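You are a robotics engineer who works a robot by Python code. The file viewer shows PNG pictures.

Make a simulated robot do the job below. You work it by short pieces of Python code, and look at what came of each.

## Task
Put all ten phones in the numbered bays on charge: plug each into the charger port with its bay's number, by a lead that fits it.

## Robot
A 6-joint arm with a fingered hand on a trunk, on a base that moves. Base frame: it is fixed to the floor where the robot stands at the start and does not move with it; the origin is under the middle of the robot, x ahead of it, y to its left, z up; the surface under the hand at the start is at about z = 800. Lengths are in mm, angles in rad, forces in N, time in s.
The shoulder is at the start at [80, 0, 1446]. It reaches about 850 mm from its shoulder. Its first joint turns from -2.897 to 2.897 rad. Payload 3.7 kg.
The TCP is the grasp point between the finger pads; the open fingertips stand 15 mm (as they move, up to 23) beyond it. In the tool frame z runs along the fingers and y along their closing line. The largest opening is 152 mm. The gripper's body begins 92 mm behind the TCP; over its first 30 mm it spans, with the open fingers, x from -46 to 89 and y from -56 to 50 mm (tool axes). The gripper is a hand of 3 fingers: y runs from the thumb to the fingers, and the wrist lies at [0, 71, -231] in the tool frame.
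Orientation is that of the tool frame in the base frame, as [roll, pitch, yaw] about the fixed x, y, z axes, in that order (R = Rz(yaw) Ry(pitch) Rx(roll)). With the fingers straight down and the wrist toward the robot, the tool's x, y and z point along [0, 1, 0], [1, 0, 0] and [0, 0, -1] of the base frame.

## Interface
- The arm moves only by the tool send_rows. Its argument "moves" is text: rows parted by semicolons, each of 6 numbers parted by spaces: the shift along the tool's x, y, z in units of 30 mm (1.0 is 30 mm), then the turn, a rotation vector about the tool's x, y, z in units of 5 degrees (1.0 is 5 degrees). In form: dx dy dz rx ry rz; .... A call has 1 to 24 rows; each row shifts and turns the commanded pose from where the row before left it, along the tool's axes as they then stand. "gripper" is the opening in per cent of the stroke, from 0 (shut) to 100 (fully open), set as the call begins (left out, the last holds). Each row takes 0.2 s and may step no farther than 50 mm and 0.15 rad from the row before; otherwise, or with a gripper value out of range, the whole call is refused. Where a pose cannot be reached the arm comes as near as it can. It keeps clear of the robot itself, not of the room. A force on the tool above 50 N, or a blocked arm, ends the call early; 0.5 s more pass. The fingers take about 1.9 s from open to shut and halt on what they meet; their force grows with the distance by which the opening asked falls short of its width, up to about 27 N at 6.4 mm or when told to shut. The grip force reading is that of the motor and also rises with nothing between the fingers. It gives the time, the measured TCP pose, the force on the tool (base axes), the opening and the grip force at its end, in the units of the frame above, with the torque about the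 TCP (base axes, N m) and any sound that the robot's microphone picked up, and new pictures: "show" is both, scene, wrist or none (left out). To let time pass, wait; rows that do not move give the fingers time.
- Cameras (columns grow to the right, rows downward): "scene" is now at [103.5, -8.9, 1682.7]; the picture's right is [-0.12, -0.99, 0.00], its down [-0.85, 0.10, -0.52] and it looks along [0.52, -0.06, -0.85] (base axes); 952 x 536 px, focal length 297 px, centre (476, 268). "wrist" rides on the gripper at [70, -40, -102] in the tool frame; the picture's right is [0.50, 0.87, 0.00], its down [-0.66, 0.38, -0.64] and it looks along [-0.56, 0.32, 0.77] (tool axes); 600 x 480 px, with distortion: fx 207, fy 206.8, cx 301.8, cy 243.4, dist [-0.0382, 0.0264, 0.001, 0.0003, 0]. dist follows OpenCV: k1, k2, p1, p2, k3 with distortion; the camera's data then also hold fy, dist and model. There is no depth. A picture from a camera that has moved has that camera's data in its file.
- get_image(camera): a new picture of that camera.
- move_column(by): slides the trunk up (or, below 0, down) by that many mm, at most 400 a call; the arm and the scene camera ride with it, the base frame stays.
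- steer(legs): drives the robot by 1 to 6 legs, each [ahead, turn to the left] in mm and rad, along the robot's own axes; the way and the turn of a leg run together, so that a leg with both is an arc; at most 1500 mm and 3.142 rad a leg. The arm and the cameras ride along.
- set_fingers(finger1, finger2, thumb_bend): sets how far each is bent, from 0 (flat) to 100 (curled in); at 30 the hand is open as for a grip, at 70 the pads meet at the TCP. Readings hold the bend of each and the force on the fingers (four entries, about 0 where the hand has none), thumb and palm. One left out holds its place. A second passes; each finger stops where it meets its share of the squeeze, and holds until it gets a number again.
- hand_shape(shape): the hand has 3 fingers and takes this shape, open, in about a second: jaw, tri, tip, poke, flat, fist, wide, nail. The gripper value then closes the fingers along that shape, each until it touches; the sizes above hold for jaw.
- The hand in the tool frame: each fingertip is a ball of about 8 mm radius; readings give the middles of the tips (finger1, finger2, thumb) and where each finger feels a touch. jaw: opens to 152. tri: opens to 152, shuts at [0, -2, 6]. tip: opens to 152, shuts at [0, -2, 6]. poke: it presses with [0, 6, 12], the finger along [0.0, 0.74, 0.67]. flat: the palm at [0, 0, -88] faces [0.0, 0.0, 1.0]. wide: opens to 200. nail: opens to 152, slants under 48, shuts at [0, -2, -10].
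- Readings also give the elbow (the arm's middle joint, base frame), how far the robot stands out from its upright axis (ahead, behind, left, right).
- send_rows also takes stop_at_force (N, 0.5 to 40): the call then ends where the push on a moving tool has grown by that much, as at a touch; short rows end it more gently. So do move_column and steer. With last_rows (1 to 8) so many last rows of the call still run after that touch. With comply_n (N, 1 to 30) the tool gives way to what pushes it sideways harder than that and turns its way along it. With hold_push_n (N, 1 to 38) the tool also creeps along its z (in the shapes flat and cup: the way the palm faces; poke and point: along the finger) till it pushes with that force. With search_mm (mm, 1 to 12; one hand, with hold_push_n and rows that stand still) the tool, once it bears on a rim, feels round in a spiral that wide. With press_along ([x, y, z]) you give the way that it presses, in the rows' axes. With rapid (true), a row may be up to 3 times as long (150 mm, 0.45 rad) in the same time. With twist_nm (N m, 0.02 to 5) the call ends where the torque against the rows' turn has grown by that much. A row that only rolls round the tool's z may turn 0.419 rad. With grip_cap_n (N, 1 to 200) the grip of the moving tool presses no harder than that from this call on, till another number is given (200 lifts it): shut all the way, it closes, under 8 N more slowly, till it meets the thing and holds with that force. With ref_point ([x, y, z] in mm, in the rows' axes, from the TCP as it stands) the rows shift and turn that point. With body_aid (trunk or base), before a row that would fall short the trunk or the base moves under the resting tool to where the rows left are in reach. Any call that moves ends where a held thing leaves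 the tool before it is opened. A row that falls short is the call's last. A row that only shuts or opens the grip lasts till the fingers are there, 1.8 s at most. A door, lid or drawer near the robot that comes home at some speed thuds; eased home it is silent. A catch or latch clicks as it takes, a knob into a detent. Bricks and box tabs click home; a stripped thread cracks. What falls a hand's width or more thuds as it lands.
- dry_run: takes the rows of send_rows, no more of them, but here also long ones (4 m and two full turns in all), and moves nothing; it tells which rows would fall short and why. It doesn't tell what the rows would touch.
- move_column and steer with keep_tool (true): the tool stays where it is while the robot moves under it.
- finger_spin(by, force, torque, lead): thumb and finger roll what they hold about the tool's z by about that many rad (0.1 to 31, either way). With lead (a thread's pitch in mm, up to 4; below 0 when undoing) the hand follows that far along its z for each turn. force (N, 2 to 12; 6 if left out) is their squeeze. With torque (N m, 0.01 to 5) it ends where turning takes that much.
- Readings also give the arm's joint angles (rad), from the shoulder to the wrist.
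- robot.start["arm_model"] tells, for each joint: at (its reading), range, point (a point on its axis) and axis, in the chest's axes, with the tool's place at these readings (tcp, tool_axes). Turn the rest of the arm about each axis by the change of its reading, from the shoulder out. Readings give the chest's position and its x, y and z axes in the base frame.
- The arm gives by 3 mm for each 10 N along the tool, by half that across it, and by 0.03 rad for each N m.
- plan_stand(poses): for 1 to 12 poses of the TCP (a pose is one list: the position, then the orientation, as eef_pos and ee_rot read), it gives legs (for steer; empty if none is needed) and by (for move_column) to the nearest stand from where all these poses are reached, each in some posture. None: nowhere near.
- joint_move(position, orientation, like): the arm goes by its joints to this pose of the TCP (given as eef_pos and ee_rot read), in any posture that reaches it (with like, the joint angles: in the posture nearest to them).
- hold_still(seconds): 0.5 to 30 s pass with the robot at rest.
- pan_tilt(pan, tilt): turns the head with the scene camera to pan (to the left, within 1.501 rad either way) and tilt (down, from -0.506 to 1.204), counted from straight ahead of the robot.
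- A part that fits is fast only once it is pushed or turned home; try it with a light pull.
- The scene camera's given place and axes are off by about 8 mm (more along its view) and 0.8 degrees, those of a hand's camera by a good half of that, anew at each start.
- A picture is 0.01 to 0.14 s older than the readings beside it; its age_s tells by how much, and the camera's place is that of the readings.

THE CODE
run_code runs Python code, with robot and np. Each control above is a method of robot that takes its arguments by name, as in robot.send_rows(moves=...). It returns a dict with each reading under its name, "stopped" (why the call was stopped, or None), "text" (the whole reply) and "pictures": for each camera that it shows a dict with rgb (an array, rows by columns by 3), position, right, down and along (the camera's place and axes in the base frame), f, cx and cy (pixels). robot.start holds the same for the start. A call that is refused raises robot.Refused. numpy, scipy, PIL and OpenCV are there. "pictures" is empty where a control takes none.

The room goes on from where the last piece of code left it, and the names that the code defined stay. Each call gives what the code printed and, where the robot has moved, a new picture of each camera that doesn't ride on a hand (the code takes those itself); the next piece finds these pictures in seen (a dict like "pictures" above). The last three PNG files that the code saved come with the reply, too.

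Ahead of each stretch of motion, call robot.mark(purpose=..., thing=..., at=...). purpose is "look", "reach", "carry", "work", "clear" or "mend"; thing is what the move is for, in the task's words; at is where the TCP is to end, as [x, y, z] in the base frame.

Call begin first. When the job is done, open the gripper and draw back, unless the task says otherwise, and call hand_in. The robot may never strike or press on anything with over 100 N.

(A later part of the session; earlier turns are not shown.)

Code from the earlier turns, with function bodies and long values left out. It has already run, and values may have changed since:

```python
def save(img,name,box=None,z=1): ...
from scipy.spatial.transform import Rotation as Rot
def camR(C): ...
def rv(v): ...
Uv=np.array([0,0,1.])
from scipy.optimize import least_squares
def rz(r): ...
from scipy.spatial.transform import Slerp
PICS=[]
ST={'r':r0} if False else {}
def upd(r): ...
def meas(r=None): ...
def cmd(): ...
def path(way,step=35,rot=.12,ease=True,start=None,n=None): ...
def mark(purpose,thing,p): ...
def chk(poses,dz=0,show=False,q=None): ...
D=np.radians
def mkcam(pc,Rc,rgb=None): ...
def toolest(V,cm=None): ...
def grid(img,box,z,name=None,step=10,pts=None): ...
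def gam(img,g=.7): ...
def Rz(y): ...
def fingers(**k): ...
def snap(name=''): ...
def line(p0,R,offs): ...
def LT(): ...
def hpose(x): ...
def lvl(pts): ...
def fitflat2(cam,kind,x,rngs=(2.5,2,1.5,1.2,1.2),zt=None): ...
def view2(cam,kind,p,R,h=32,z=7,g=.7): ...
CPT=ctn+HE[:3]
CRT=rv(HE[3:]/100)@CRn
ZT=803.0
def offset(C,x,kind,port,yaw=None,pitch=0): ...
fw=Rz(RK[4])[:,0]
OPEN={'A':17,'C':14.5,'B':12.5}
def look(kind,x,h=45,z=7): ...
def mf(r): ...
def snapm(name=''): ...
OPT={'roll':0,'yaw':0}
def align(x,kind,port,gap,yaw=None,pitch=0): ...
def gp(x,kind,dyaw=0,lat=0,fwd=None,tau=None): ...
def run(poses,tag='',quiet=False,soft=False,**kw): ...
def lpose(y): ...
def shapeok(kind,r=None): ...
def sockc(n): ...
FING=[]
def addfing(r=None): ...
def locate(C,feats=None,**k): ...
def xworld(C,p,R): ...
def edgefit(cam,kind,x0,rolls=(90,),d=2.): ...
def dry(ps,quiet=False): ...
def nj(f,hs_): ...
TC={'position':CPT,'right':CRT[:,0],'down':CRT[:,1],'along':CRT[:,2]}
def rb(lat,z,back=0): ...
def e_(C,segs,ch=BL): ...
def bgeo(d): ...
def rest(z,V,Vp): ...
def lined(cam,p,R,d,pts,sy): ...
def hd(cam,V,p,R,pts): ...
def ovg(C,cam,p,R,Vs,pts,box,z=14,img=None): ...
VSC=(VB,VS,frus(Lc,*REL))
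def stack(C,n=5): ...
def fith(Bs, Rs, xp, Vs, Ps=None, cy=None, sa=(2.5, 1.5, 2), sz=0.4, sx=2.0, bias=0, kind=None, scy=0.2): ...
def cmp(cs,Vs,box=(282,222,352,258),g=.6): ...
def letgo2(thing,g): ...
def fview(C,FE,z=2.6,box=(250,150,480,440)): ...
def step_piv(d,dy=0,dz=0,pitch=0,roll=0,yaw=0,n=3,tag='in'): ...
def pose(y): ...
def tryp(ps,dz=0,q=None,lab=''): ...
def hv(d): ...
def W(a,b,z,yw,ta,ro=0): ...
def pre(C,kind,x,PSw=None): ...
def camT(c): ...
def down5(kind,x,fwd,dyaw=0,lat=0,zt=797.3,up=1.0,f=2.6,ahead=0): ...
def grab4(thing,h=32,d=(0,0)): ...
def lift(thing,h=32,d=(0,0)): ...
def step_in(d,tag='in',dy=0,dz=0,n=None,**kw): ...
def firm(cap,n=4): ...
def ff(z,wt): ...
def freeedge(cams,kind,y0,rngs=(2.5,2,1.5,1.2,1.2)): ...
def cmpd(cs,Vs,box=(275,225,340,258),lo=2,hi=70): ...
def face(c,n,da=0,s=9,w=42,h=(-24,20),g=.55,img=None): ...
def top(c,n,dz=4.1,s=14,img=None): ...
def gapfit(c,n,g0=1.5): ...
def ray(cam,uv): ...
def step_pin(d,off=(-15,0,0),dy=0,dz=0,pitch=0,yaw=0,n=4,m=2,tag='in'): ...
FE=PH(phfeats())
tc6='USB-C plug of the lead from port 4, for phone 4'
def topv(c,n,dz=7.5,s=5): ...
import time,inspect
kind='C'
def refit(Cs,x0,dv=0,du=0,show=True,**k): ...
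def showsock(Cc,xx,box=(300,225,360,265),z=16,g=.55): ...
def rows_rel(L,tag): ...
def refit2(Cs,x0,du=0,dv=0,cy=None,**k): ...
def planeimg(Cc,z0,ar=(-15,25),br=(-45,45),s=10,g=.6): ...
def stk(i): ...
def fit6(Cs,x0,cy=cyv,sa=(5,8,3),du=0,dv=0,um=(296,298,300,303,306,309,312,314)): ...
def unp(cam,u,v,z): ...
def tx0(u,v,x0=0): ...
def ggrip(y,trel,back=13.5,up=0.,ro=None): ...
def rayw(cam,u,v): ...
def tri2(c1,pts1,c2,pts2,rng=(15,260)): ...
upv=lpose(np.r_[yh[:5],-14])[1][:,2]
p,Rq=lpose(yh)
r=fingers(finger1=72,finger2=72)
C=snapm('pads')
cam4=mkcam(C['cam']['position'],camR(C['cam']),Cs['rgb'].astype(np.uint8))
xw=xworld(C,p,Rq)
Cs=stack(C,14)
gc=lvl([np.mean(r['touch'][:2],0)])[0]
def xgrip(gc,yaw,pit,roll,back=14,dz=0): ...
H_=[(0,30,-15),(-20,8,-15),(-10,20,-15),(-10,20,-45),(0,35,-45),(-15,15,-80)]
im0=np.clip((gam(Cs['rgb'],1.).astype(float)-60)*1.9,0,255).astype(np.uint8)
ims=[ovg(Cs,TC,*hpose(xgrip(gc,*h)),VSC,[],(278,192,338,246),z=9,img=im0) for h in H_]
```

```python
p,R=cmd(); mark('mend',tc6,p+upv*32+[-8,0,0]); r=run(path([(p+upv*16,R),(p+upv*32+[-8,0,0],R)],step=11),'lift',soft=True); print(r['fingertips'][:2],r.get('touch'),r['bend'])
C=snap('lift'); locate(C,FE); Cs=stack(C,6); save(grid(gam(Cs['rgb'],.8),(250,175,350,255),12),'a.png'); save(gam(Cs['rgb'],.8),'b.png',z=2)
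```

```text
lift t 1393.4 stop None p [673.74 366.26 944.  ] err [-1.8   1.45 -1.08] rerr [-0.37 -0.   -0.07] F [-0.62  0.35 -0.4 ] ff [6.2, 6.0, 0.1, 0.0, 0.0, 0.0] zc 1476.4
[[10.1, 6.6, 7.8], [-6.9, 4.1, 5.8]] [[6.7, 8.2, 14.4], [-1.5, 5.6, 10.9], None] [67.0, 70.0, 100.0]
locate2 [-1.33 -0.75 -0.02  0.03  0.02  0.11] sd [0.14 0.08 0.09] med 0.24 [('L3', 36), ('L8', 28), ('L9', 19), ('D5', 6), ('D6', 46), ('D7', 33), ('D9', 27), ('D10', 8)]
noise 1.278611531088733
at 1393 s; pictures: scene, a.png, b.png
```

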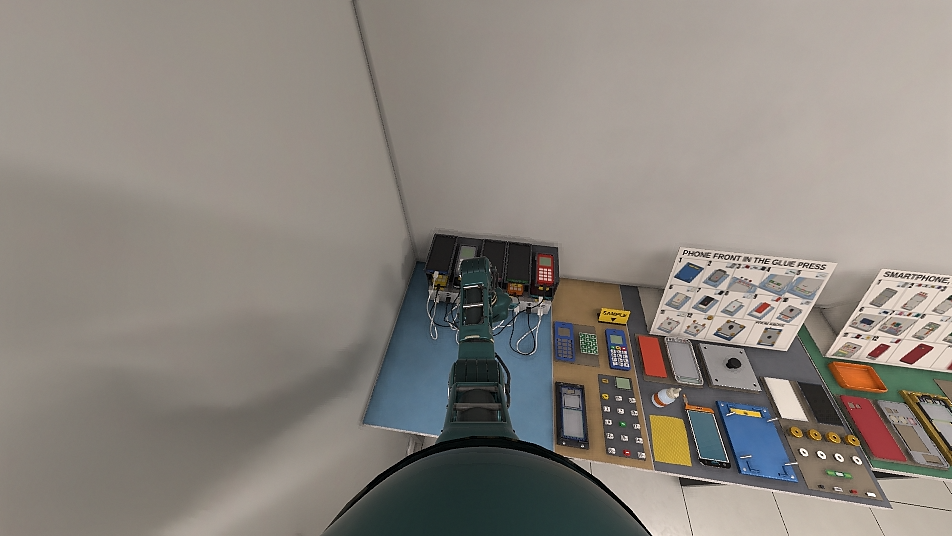

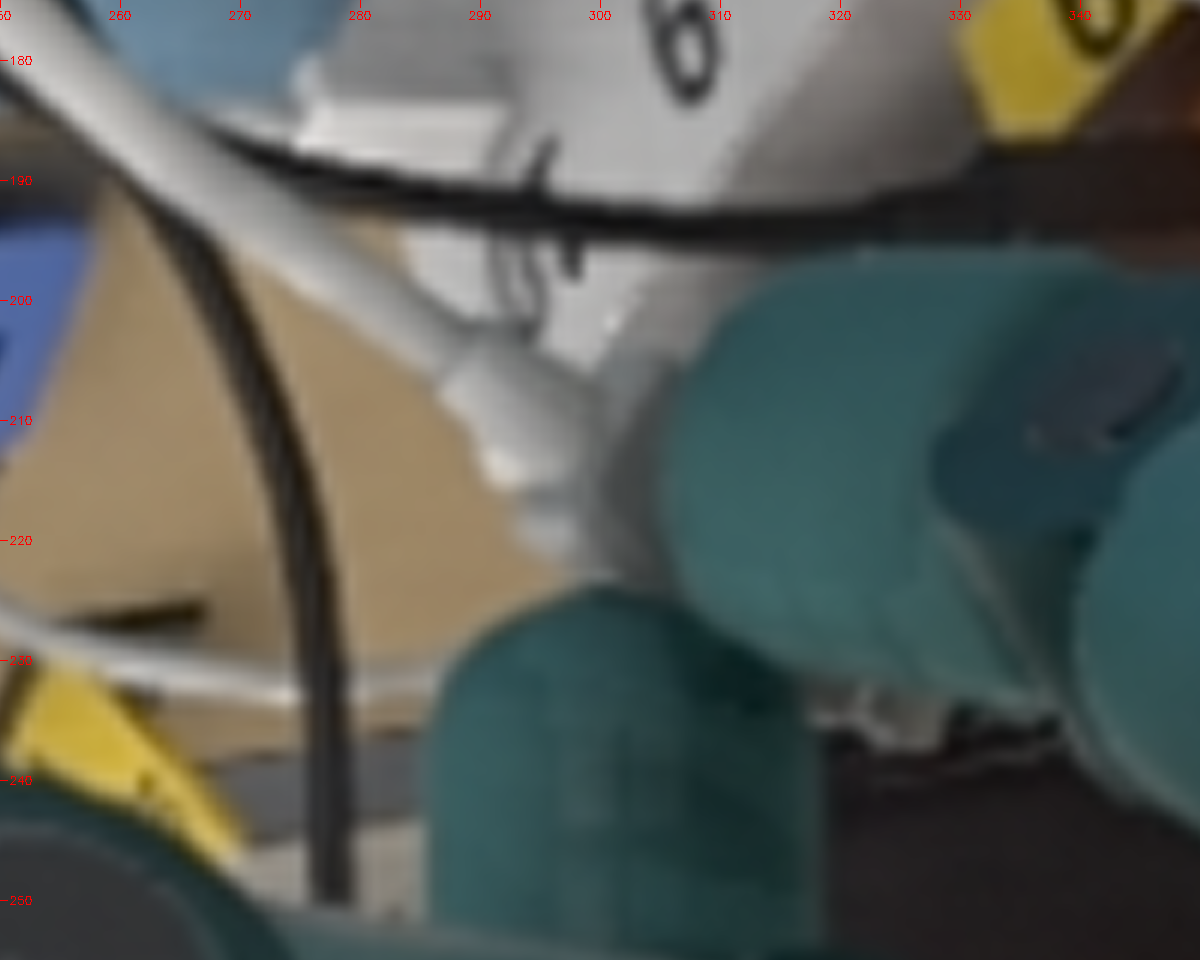

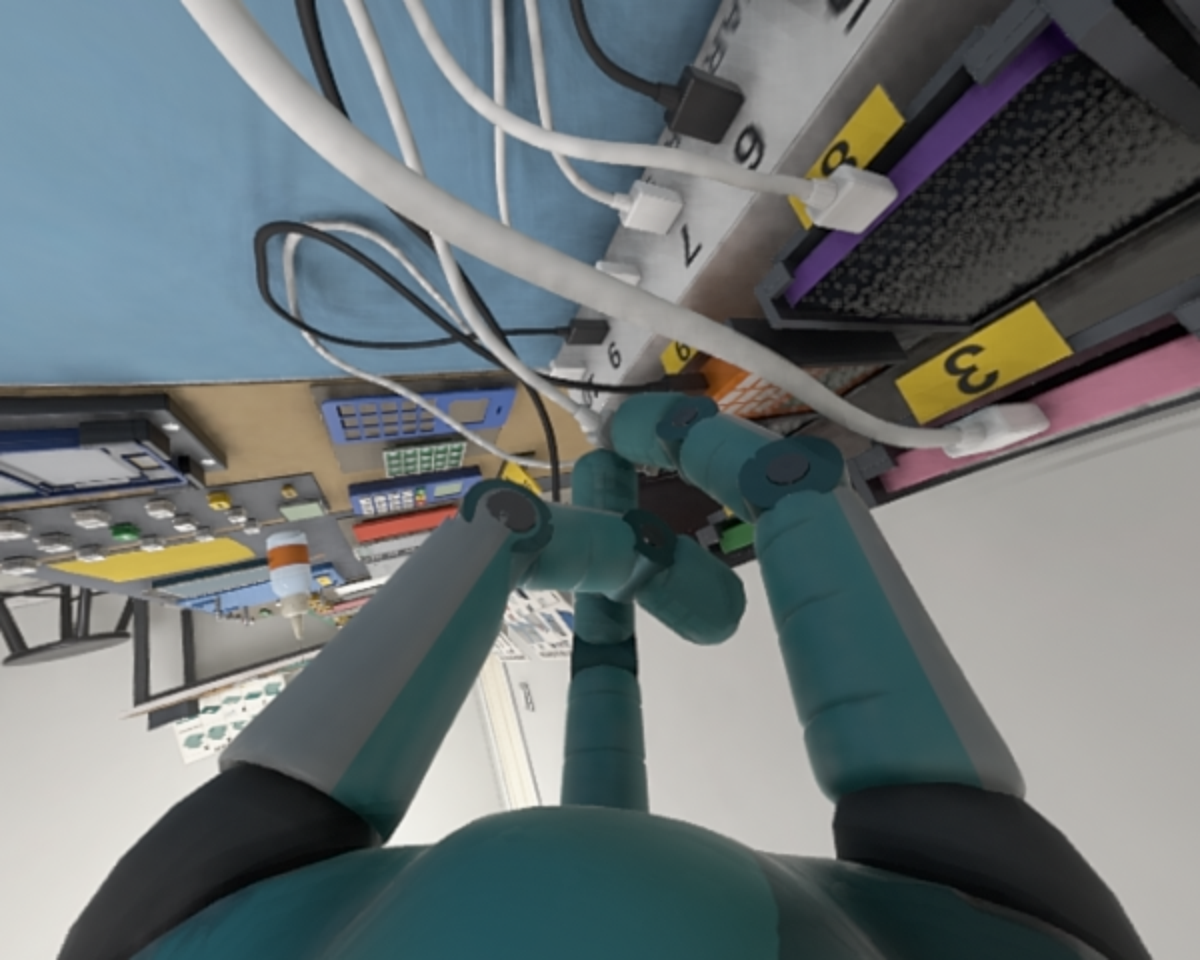

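```python
Cs=stack(C,14)
Bs=np.array([[300.3,206.5],[301.5,204],[304,203.8],[292.8,218.5],[294,221],[297,223],[319,235.3],[321.5,235]])
Rs=np.array([[290,202],[293,203.3],[297,205.5],[286.8,207.5],[288.8,211],[290.8,215.3]])
Ps=np.array([[323,236.8],[326.5,237.5],[328.5,236],[329,233.5]])
res=[]
for ro in(-80,-50,-20,10):
  for pit in(15,35):
    x0=xgrip(lvl([np.array([2.5,6.5,15.5])])[0],-8,pit,ro)
    def f(z):
        p,R=hpose(z); c=LT().T@(p-R[:,0]*14)
        return np.r_[(np.r_[hd(TC,VSC[0],p,R,Bs),hd(TC,VSC[2],p,R,Rs),hd(TC,VSC[1],p,R,Ps)]-.3)/.5,(c[1]-2.5)/2.5,(z[3:]-x0[3:])/[25,25,40]]
    so=least_squares(f,x0,jac=nj(f,[.1,.1,.1,.3,.3,.3]),x_scale=[1,1,1,3,3,3],loss='soft_l1'); res.append((so.cost,so.x))
res.sort(key=lambda t:t[0])
for c_,z in res:
    p,R=hpose(z); print(round(c_,1),z.round(1),[(R.T@(np.array(t)-p)).round(1) for t in r['touch'][:2]],[(R.T@(np.array(t)-p)).round(1) for t in r['fingertips'][:2]])
save(np.hstack([ovg(Cs,TC,*hpose(z),VSC,np.r_[Bs,Rs,Ps],(278,192,338,246),z=13,img=gam(Cs['rgb'],.8)) for _,z in(res[0],res[-1])]),'a.png')
```

```text
noise 2.010476139004721
8.5 [ 23.6  -1.6  -4.5 -11.4  27.9 -51.4] [array([-11.3,   2.7,   5.9]), array([-12.6,  -4.9,   0.6])] [array([-13.7,  -1.1,  12. ]), array([-13.2, -12.2,  -1.3])]
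8.6 [ 23.5  -1.5  -4.4 -11.5  27.6 -51.3] [array([-11.3,   2.8,   5.8]), array([-12.5,  -4.8,   0.5])] [array([-13.7,  -1.1,  11.9]), array([-13.2, -12.1,  -1.4])]
8.7 [ 23.6  -1.6  -4.5 -11.5  27.9 -52.1] [array([-11.3,   2.6,   5.9]), array([-12.5,  -4.9,   0.6])] [array([-13.7,  -1.3,  12. ]), array([-13.2, -12.1,  -1.5])]
8.8 [ 23.4  -1.5  -4.4 -11.6  27.6 -52.1] [array([-11.2,   2.7,   5.7]), array([-12.5,  -4.7,   0.4])] [array([-13.6,  -1.2,  11.8]), array([-13.1, -12. ,  -1.7])]
8.9 [ 21.7   0.2  -2.6 -11.9  24.1 -16.2] [array([-10.2,   5.1,  -0.3]), array([-11.5,  -4.1,  -0.4])] [array([-13. ,   5.5,   6.7]), array([-12.4, -11.2,   2.2])]
9.0 [ 21.3   0.6  -2.5 -12.7  21.6 -27. ] [array([-9.7,  5. , -0.2]), array([-11. ,  -3.9,  -2.1])] [array([-12.9,   4.1,   6.7]), array([-12.1, -11.4,  -1. ])]
9.0 [ 21.5   0.3  -2.5 -12.1  23.7 -16.3] [array([-10. ,   5.1,  -0.6]), array([-11.4,  -4.1,  -0.7])] [array([-12.9,   5.5,   6.5]), array([-12.3, -11.2,   1.8])]
9.3 [ 22.5  -0.5  -3.2 -11.3  26.8 -11.5] [array([-10.8,   5.4,   0.8]), array([-12.1,  -3.8,   1.6])] [array([-13.3,   6.4,   7.9]), array([-12.8, -10.6,   4.8])]
at 1393 s; pictures: a.png
```

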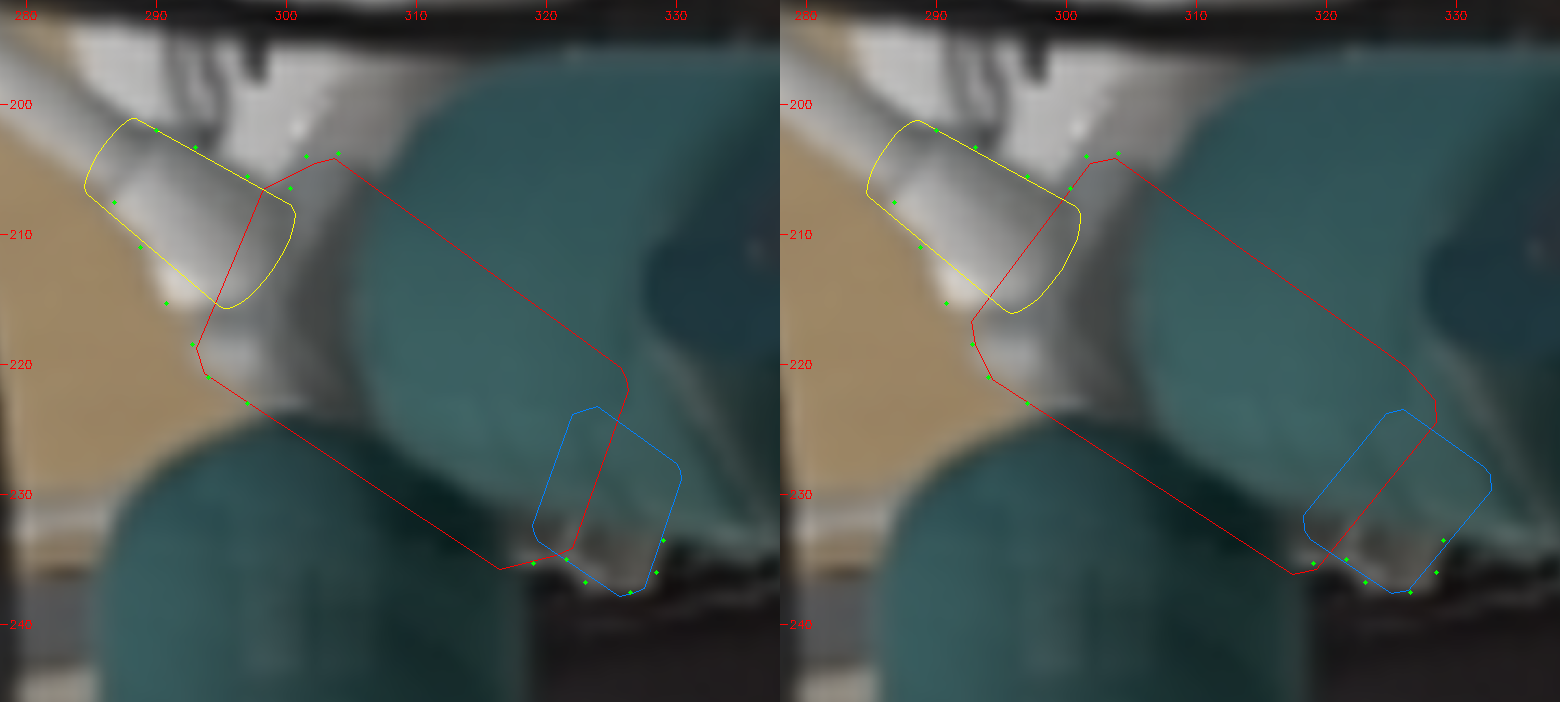

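```python
xh=np.array([23,-1.2,-4,-11.5,27,-44.]); ph,Rh=hpose(xh)
yawL=D(-72); Rwant=Rz(yawL)@rv([0,-D(10),0])@rv([D(-22),0,0]); Rt=Rwant@Rh.T
pts=np.vstack([V_@Rh.T+ph for V_ in VSC]); low=(pts@Rt.T)[:,2].min(); lowf=[(Rt@np.array(t))[2]-8 for t in r['fingertips'][:2]]
cen=Rt@(ph-Rh[:,0]*0); pt=np.array([522,312,0])-cen*[1,1,0]; pt[2]=ZT-low
print('low',low,lowf,'thumb',(Rt@[0,-25,-43]).round(0),'cam',(pt+Rt@CPT).round(0),'pt',pt.round(1),'tool z',Rt[:,2].round(2))
p,R=cmd(); sl=Slerp([0,1],Rot.from_matrix([R,Rt]))
ps=path([(np.array([610,368,946.]),sl(.15).as_matrix()),(np.array([545,348,915.]),sl(.55).as_matrix()),(pt+[2,3,40],sl(.95).as_matrix()),(pt+[0,0,14],Rt),(pt+[0,0,5],Rt)],step=24,rot=.09)
print(len(ps),chk(ps)[:2]); dry(ps)
for p_,R_ in ps: print(p_.round(0),(p_+R_@CPT).round(0))
```

```text
low -16.6700810901204 [np.float64(-8.649800326153905), np.float64(-14.672819923435817)] thumb [-32.  23.  30.] cam [491. 397. 923.] pt [507.8 328.6 819.7] tool z [ 0.5  -0.04 -0.86]
15 (np.float64(0.074), np.float64(0.0))
dry: ok
[664. 365. 945.] [607. 469. 986.]
[643. 366. 946.] [588. 470. 990.]
[619. 368. 946.] [568. 471. 994.]
[602. 365. 942.] [554. 468. 995.]
[587. 361. 935.] [544. 463. 994.]
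[573. 357. 928.] [534. 456. 994.]
[559. 352. 922.] [524. 449. 993.]
[545. 348. 915.] [514. 442. 992.]
[537. 344. 903.] [510. 435. 985.]
[530. 341. 891.] [505. 427. 979.]
[522. 337. 879.] [500. 418. 972.]
[514. 334. 867.] [495. 409. 965.]
[509. 331. 850.] [492. 402. 952.]
[508. 329. 833.] [491. 397. 936.]
[508. 329. 825.] [491. 397. 928.]
at 1393 s; pictures: scene
```

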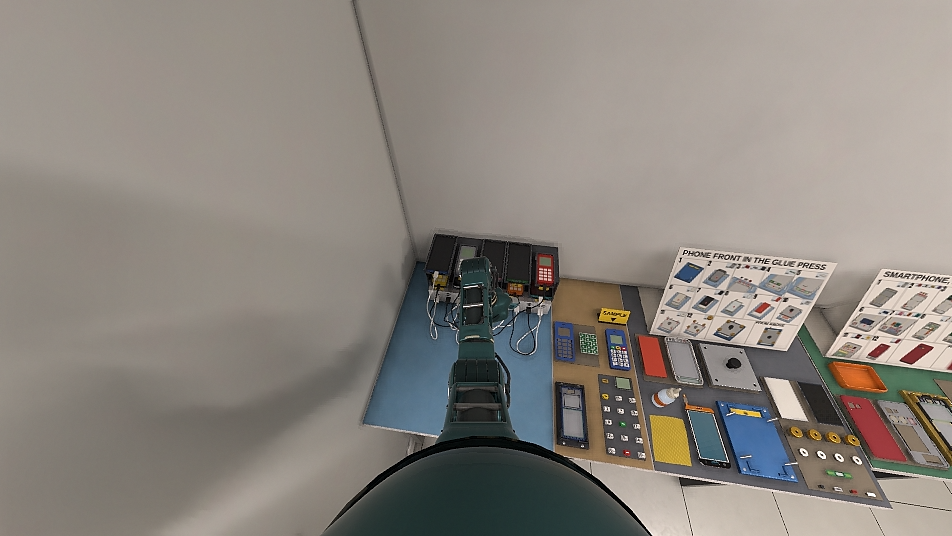

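```python
mark('mend',tc6,pt); r=run(ps,'to mat',soft=True); print(r['fingertips'][:2],r.get('touch'),r['bend'])
C=snap('low'); save(gam(C['rgb'],.8),'b.png',z=2)
```

```text
to mat t 1396.8 stop None p [506.41 329.64 822.9 ] err [-1.38  1.   -1.77] rerr [-0.22  0.13 -0.18] F [0.04 0.22 0.5 ] ff [6.1, 6.3, 0.0, 0.1, 0.0, 0.1] zc 1476.4
[[10.1, 6.6, 7.8], [-6.7, 4.1, 5.1]] [[6.0, 8.2, 16.0], [-1.4, 5.3, 10.5], None] [68.0, 70.0, 100.0]
at 1397 s; pictures: scene, b.png
```

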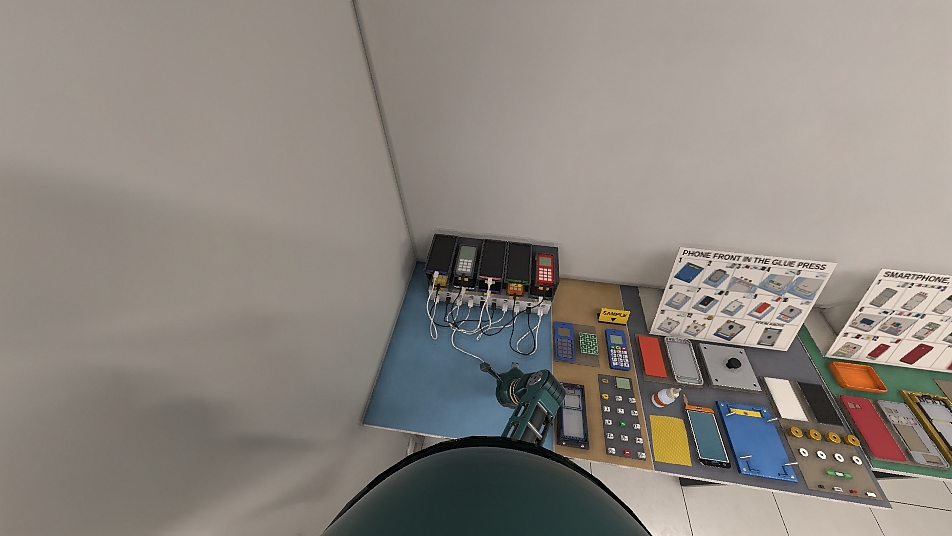

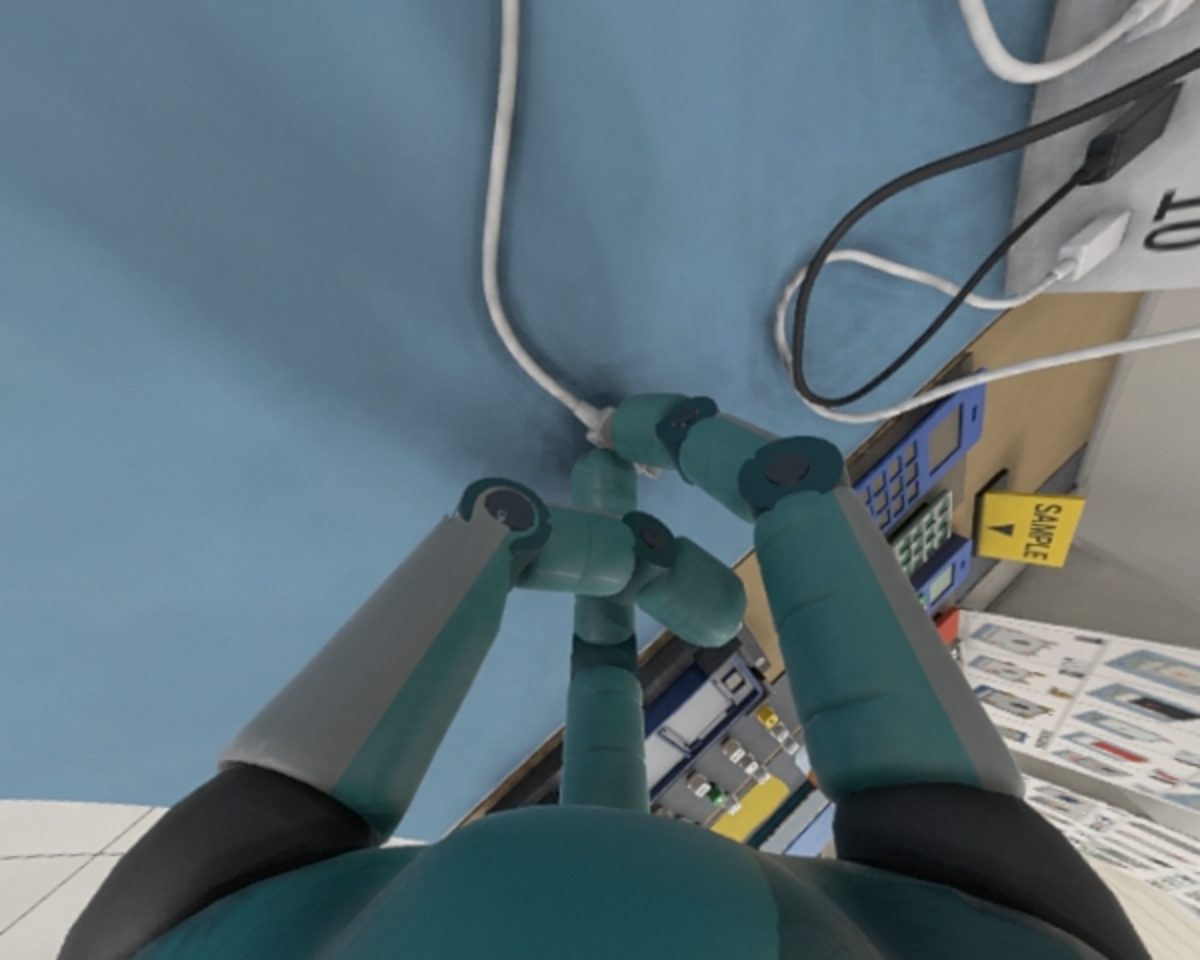

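```python
p,R=cmd(); r=run(line(p,R,[(0,0,-d) for d in(1.2,2.2,3.2,4.2,5.0)]),'touch',stop_at_force=1.3); print(r.get('touch'))
r=fingers(finger1=63,finger2=63); C=snapm('laid'); save(grid(gam(C['rgb'],.8),(250,175,350,255),10),'a.png')
```

```text
touch t 1398.1 stop None p [507.25 329.75 816.9 ] err [-0.54  1.11 -2.77] rerr [-0.17  0.24 -0.24] F [-0.46 -0.27  0.2 ] ff [6.4, 6.5, 0.1, 0.0, 0.1, 0.0] zc 1476.4
[[5.5, 8.4, 16.1], [-3.0, 4.4, 10.5], None]
fingers None [63.0, 63.0, 100.0] [(20.7, 6.4), (20.8, 6.1), (-29.4, -40.0)] [0.0, 5.7, 0.1, 0.1, 0.0, 0.0]
at 1399 s; pictures: scene, a.png
```

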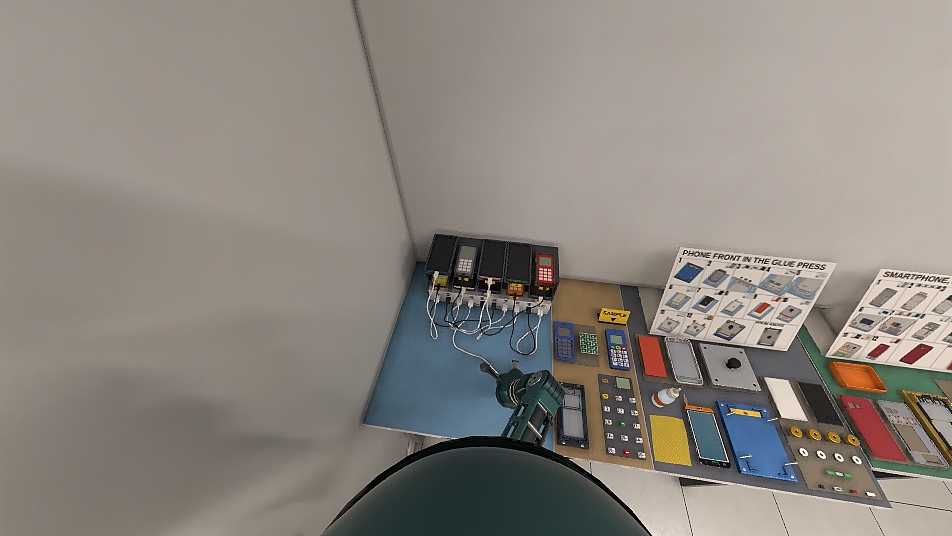

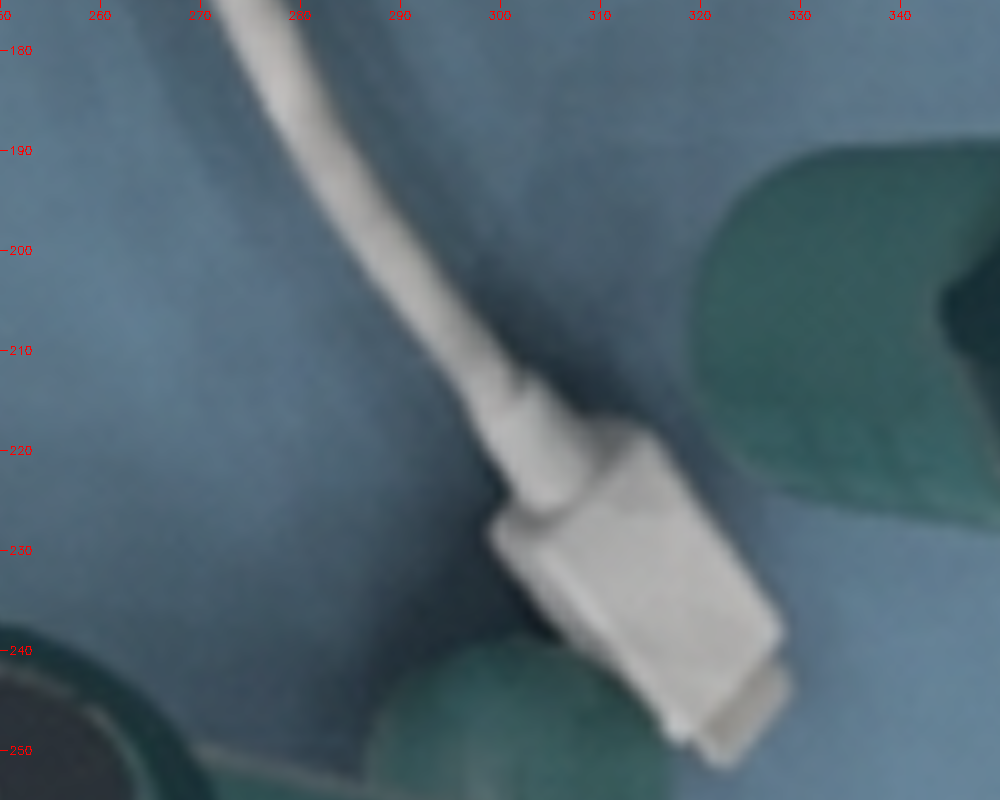

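```python
Tt=toolest(C); cam=mkcam(Tt[0]+Tt[1]@CPT,Tt[1]@CRT,C['rgb']); print(Tt[0],meas()[0],cmd()[0])
f_=unp(cam,323,243.5,ZT+6); b_=unp(cam,309,224,ZT+6); print(f_,b_); yw=np.arctan2(*(f_-b_)[1::-1]); print(np.degrees(yw))
out=[]
for ro in(-30,-15,0,15):
    y,sd,sc,PS=freeedge([cam],'C',np.r_[f_[:2],ZT+3.2,np.degrees(yw),0,ro]); print(y.round(1),sd.round(1),sc); out.append((sc[0],y))
y=max(out,key=lambda t:t[0])[1]; save(view2(cam,'C',*lpose(y),h=32,z=12),'a.png')
```

```text
[505.68 329.67 820.46] [505.87 329.43 820.9 ] [507.79 328.64 819.67]
[515.2  299.43 809.  ] [514.76 320.85 809.  ]
-88.8346067402092
[514.2 302.5 810.6 -87.4  -0.3  -7.7] [0.2 0.7 0.8 0.4 0.8 1.3] [70.1]
[514.2 302.6 810.7 -87.3  -0.4  -7.7] [0.2 0.7 0.8 0.4 0.8 1.2] [69.2]
[514.2 302.5 810.6 -87.3  -0.4  -7.7] [0.2 0.7 0.8 0.4 0.8 1.3] [69.2]
[513.3 306.  814.5 -86.1  -3.4   3.5] [0.3 0.9 1.  0.4 1.  1.9] [62.6]
at 1399 s; pictures: a.png
```

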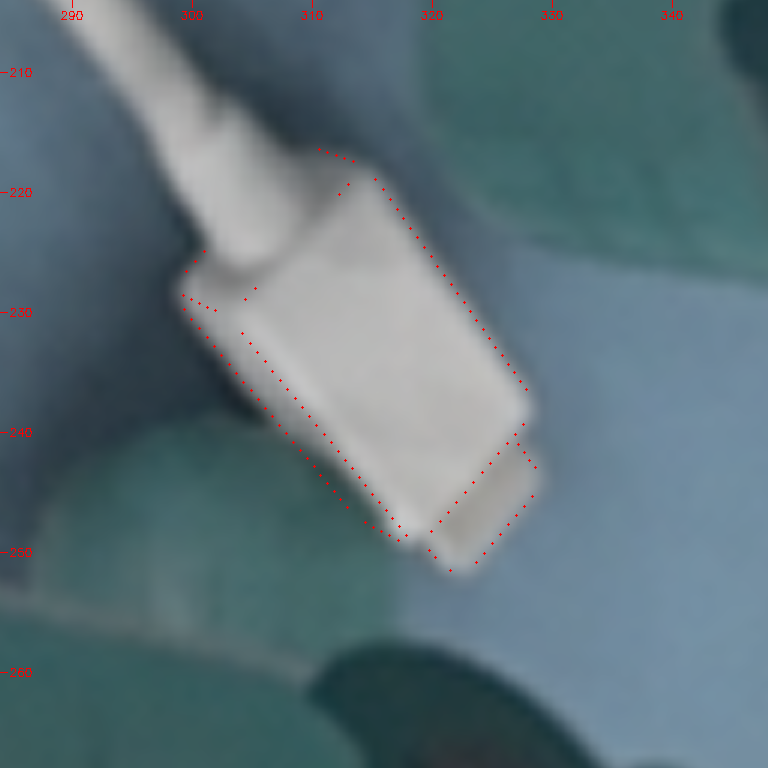

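```python
xc=np.array([515.,298.5,D(-88)]); G=gp(xc,'C',fwd=18.5); Hh=(G[0]+Uv*31,G[1]); p,R=cmd(); mark('mend',tc6,Hh[0])
run([(p+[0,0,4],R),(p+[-1,0,10],R)],'up',quiet=True)
ps=path([Hh],step=20,rot=.1); print(len(ps),chk(ps)[:2]); assert dry(ps)
run(ps[:4],'turn',quiet=True,gripper=24,grip_cap_n=200); print(rz(ST['r'])); run(ps[4:],'hover',gripper=OPEN['C']); print(rz(ST['r']))
if not shapeok('C'): upd(robot.hold_still(seconds=.6)); print(rz(ST['r']))
fingers(thumb_bend=100); print(lvl(ST['r']['fingertips'][:2])); xc=look('C',xc)
```

```text
10 (np.float64(0.496), np.float64(0.0))
dry: ok
[(26.2, -9.9), (25.8, -10.1), (25.8, -9.7)]
hover t 1403.2 stop None p [514.34 317.82 826.2 ] err [-0.02  0.83 -0.4 ] rerr [-0.3   0.05 -0.18] F [-0.84 -0.11  0.4 ] ff [0.1, 0.0, 0.1, 0.1, 0.0, 0.1] zc 1475.7
[(18.5, -10.0), (17.8, -9.3), (19.3, -10.0)]
[(18.5, -10.0), (17.8, -9.3), (19.3, -10.0)]
fingers None [71.0, 71.0, 99.0] [(18.5, -10.0), (17.8, -9.3), (-27.2, -37.8)] [0.0, 0.0, 0.0, 0.0, 0.0, 0.1]
[array([ 3.1, 15.9, 13.4]), array([  2.5, -15.8,  12.2])]
plug [516.41 296.6 ] -87.5 shift [ 1.41 -1.9 ] 0.69 101 116
at 1405 s; pictures: scene, a.png
```

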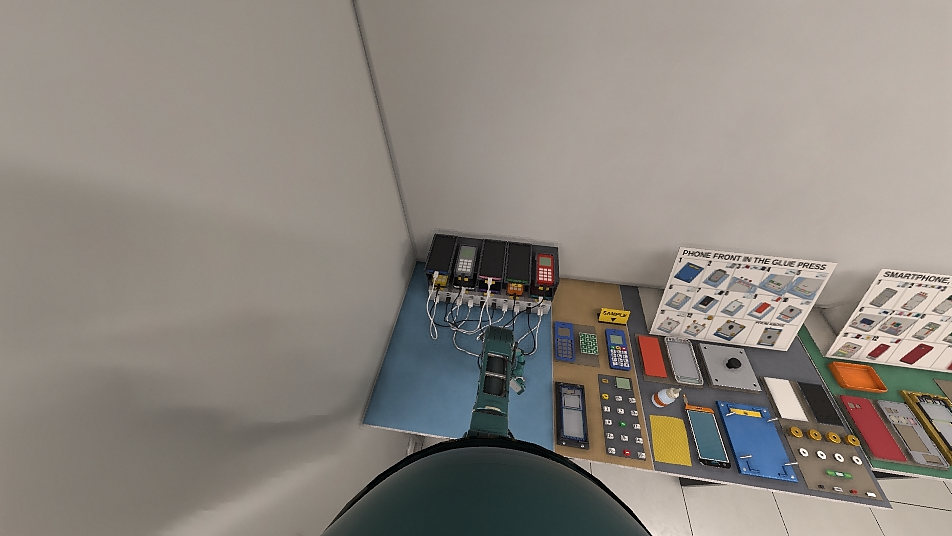

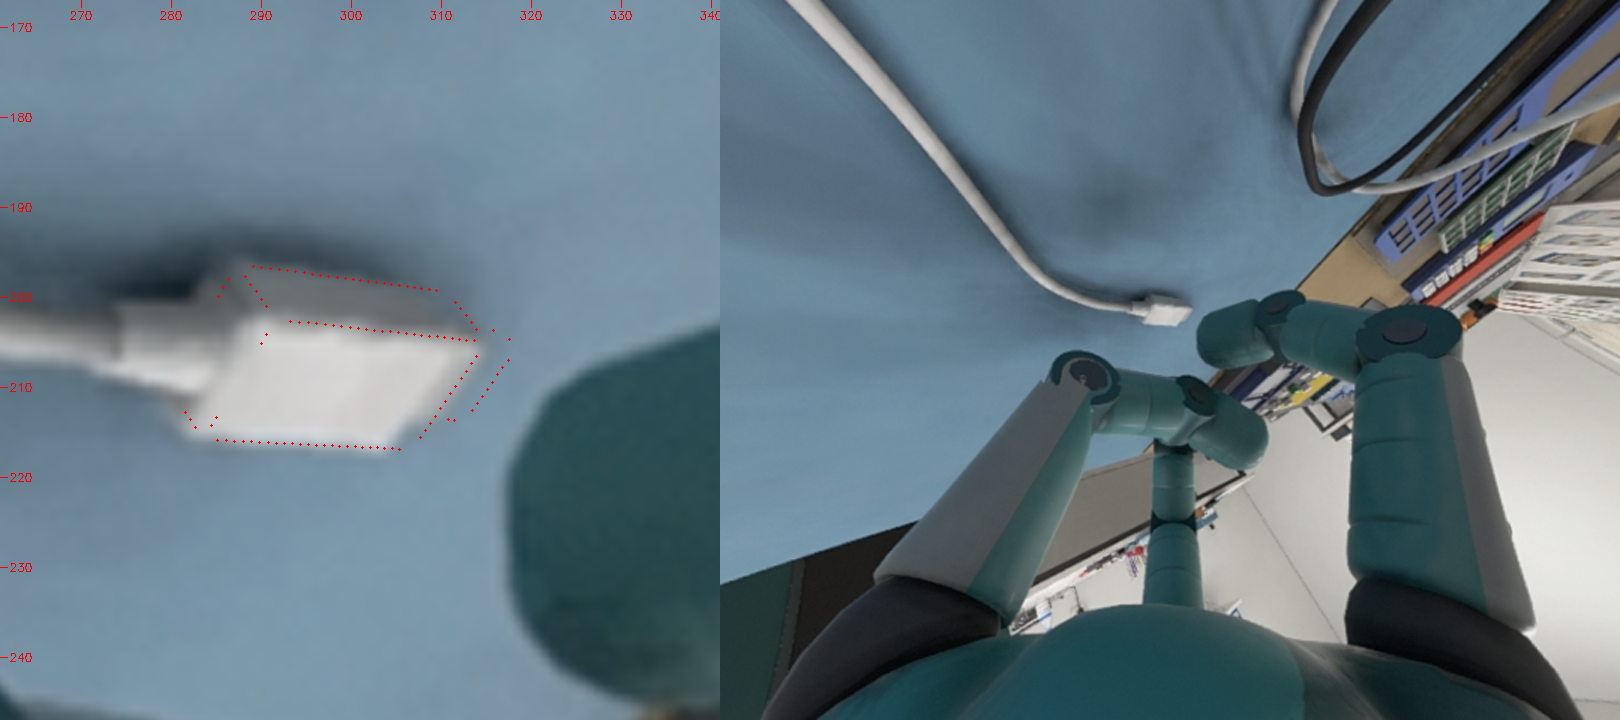

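```python
print(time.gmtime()[3:5]); Ch=PICS[-1]; Cs=stack(Ch,4); cam=mkcam(Ch['cam']['position'],camR(Ch['cam']),Cs['rgb'].astype(np.uint8))
y,PS=edgefit(cam,'C',xc+[0,2,0],rolls=(0,),d=1.2); print(y[:2],np.degrees(y[2:])); save(view2(cam,'C',*PS,h=30,z=14),'a.png')
```

```text
(15, 23)
noise 1.3860108478896884
[(np.float64(84.7), [516.1, 299.6, -90.0, 1.7, 0.5]), (np.float64(84.7), [516.1, 299.6, -90.0, 1.7, 0.5]), (np.float64(84.7), [516.1, 299.6, -90.0, 1.7, 0.5])]
[516.12 299.56] [-90.01   1.73   0.53]
at 1405 s; pictures: a.png
```

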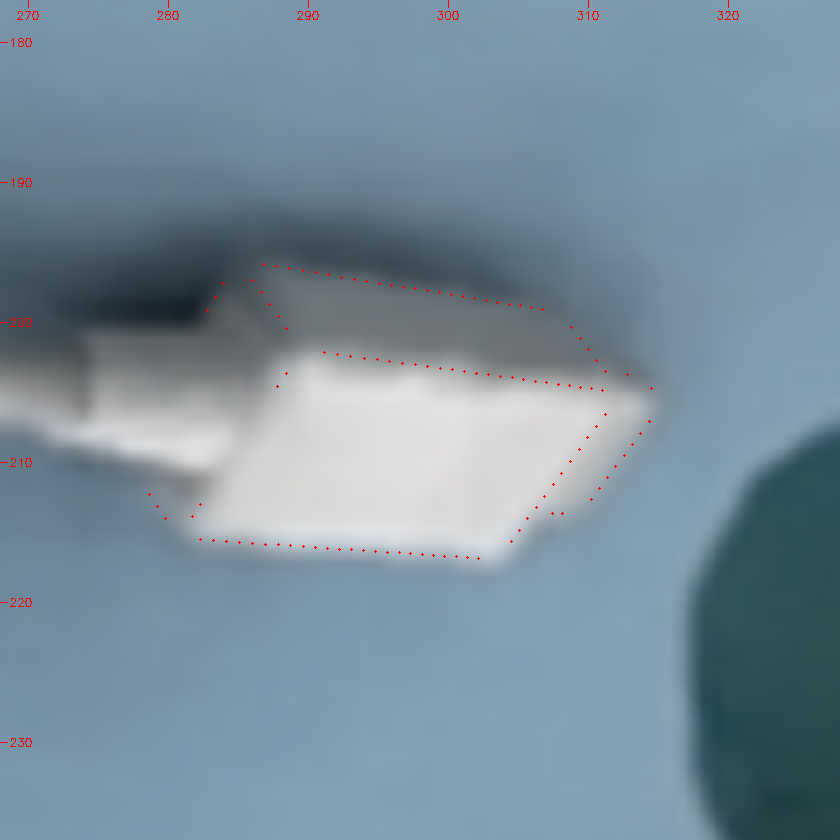

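```python
for yw in(-87,-89,-91):
    yy,e,a_,b_=fitflat2(cam,'C',np.array([516.1,299.5,D(yw)])); print(yy[:2],np.degrees(yy[2]).round(1),e,a_,b_)
xc=yy if abs(np.degrees(yy[2])+89)<3 else np.array([516.1,299.5,D(-89)])
mark('reach',tc6,gp(xc,'C',fwd=18.5)[0]); Cpre=down5('C',xc,18.5,zt=797.8,up=1.1); xp=pre(Cpre,'C',xc)
```

```text
[516.06 299.17] -88.8 0.8 111 116
[516.06 299.17] -88.8 0.8 111 116
[516.06 299.17] -88.8 0.8 111 116
{'a touch in row 4; it went on from row 8': ''}
touch t 1408.3 stop None p [515.08 317.63 798.2 ] err [-0.6  -0.04  4.5 ] rerr [-0.36  0.05 -0.27] F [ 0.09 -0.7  -0.6 ] ff [0.0, 0.1, 0.0, 0.0, 0.0, 0.1] zc 1475.7
z 797.7 [0.0, 0.1] [] [array([ 3.1, 15.9, 13.4]), array([  3.6, -16.4,  13.8])]
xpre [19.4   0.17  7.03  0.32 -4.36  0.07]
at 1408 s; pictures: scene, b.png, a.png
```

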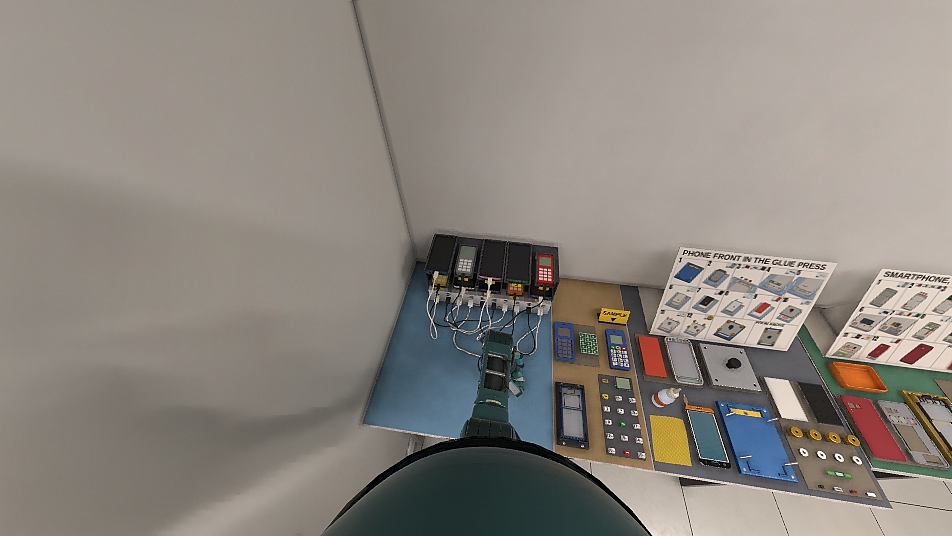

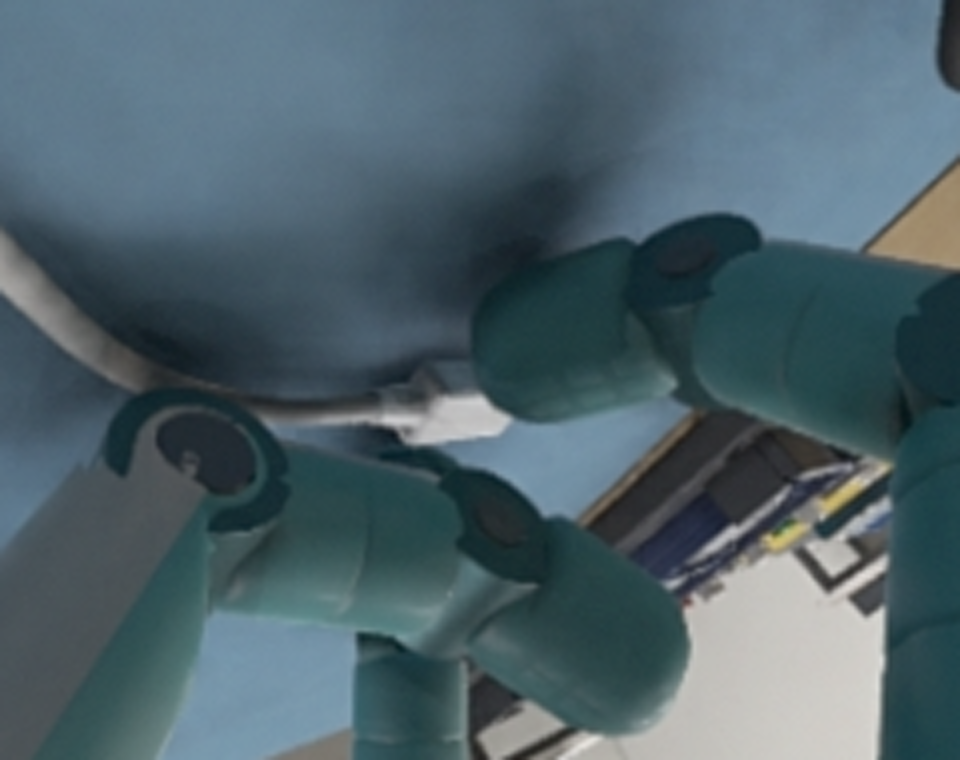

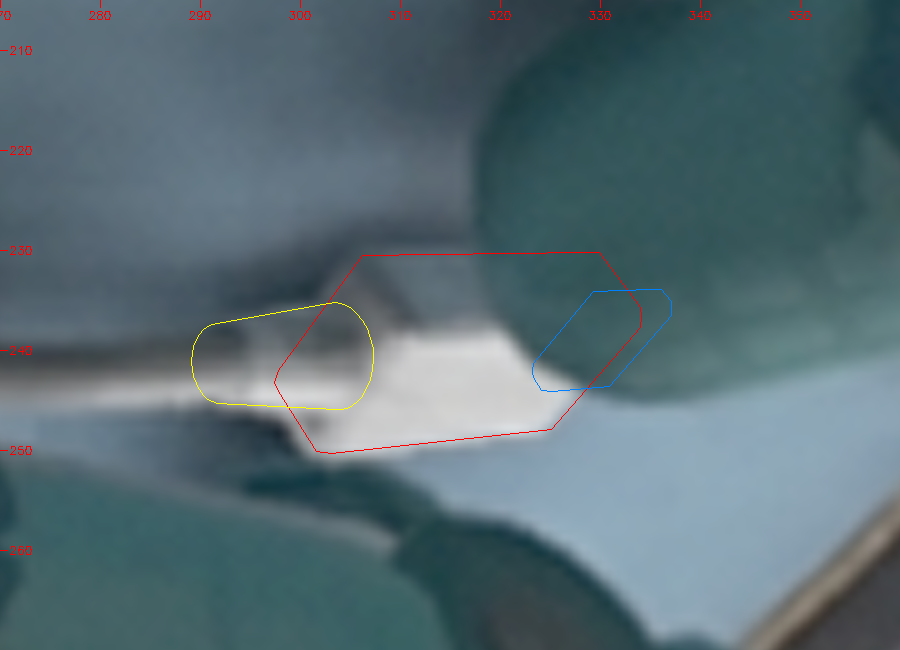

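```python
r=fingers(finger1=100,finger2=100); print(lvl(r['fingertips'][:2]),lvl([q for q in r['touch'][:2] if q is not None]) if r.get('touch') else None, mf(r))
Cp=stack(snap('pinch'),6); x=xp.copy(); cmp((Cpre,Cp),VSC,box=(282,220,346,256),g=.7)
```

```text
fingers None [72.0, 72.0, 100.0] [(15.9, -10.5), (16.5, -9.5), (-29.7, -40.3)] [14.2, 14.3, 0.0, 0.0, 0.0, 0.1]
[array([ 1.6, 13.8, 13. ]), array([  2.2, -14.4,  12.2])] [array([6. , 5.9, 7. ]), array([ 6.8, -5.7,  6.9])] [-0.15  0.23  0.51]
noise 1.2069065503554688
at 1409 s; pictures: scene, a.png
```

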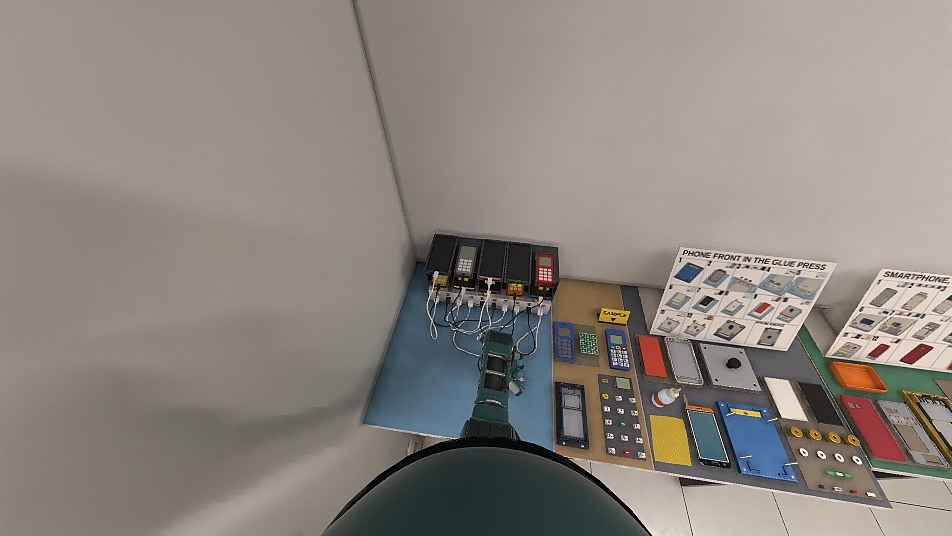

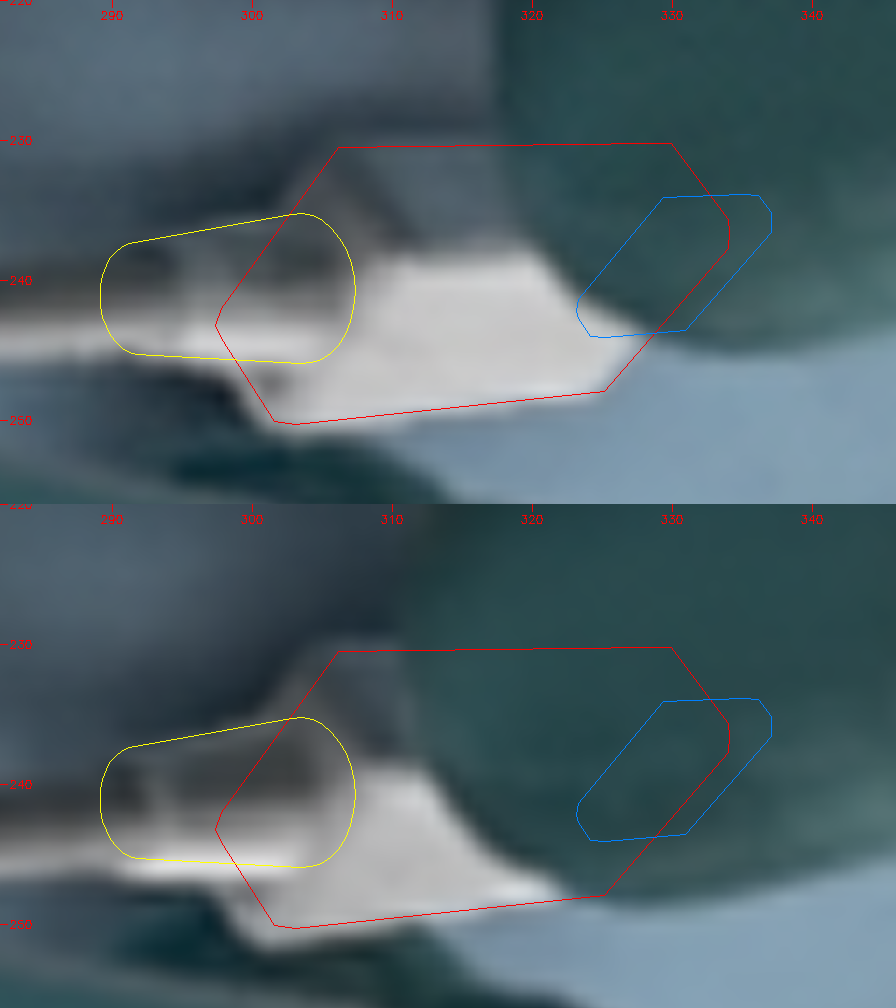

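```python
P=sockc(4); OPT.update(pitch=0,yaw=0,roll=0); FING.clear(); addfing()
xg=np.array([18.8,.2,8.6,1,5,0]); T=align(xg,'C',P,12); p,R=cmd()
ps=[(p+[0,0,5],R),(p+[0,1,14],R)]; ps+=path([(p+[2,5,40],R),W(526,326,900,-66,38),W(550,338,964,-36,42),W(635,346,984,-5,40),(T[0]-fw*22+Uv*2,T[1]),T],rot=.12,step=30,start=ps[-1])
print(len(ps),chk(ps)[:2]); assert dry(ps)
mark('carry',tc6,T[0]); r=run(ps,'carry'); addfing(r); print(lvl(r['fingertips'][:2]),lvl(r['touch'][:2]))
C=snap('front'); locate(C,FE); offset(C,xg,kind,P)
Cs=stack(C,10); x=xg.copy(); save(ovg(Cs,TC,*hpose(x),VSC,[],(282,218,352,258),img=gam(Cs['rgb'],.6)),'a.png'); save(gam(C['rgb'],.8),'b.png',z=2)
```

```text
20 (np.float64(0.032), np.float64(0.0))
dry: ok
carry t 1413.9 stop None p [708.6  345.63 974.2 ] err [-0.84 -0.95  4.35] rerr [-0.08  0.05 -0.1 ] F [ 0.65 -0.63 -0.2 ] ff [14.1, 14.1, 0.0, 0.0, 0.0, 0.0] zc 1475.7
[array([ 1.6, 13.8, 13. ]), array([  2.2, -14.4,  12.2])] [array([6.2, 6.9, 7.5]), array([ 5.3, -6.7,  7.4])]
locate2 [-0.36 -0.02  1.69 -0.01  0.11 -0.03] sd [0.16 0.09 0.14] med 0.34 [('L3', 27), ('L8', 17), ('L9', 23), ('L10', 7), ('D5', 15), ('D6', 50), ('D7', 22), ('D8', 27), ('D9', 18), ('D10', 7)]
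tip-port (fwd,left,up) [-12.61  -0.46   4.32] angle (roll,-pitch,yaw) [-0.05  0.13 -0.11]
noise 2.8424665278134613
at 1414 s; pictures: scene, a.png, b.png
```

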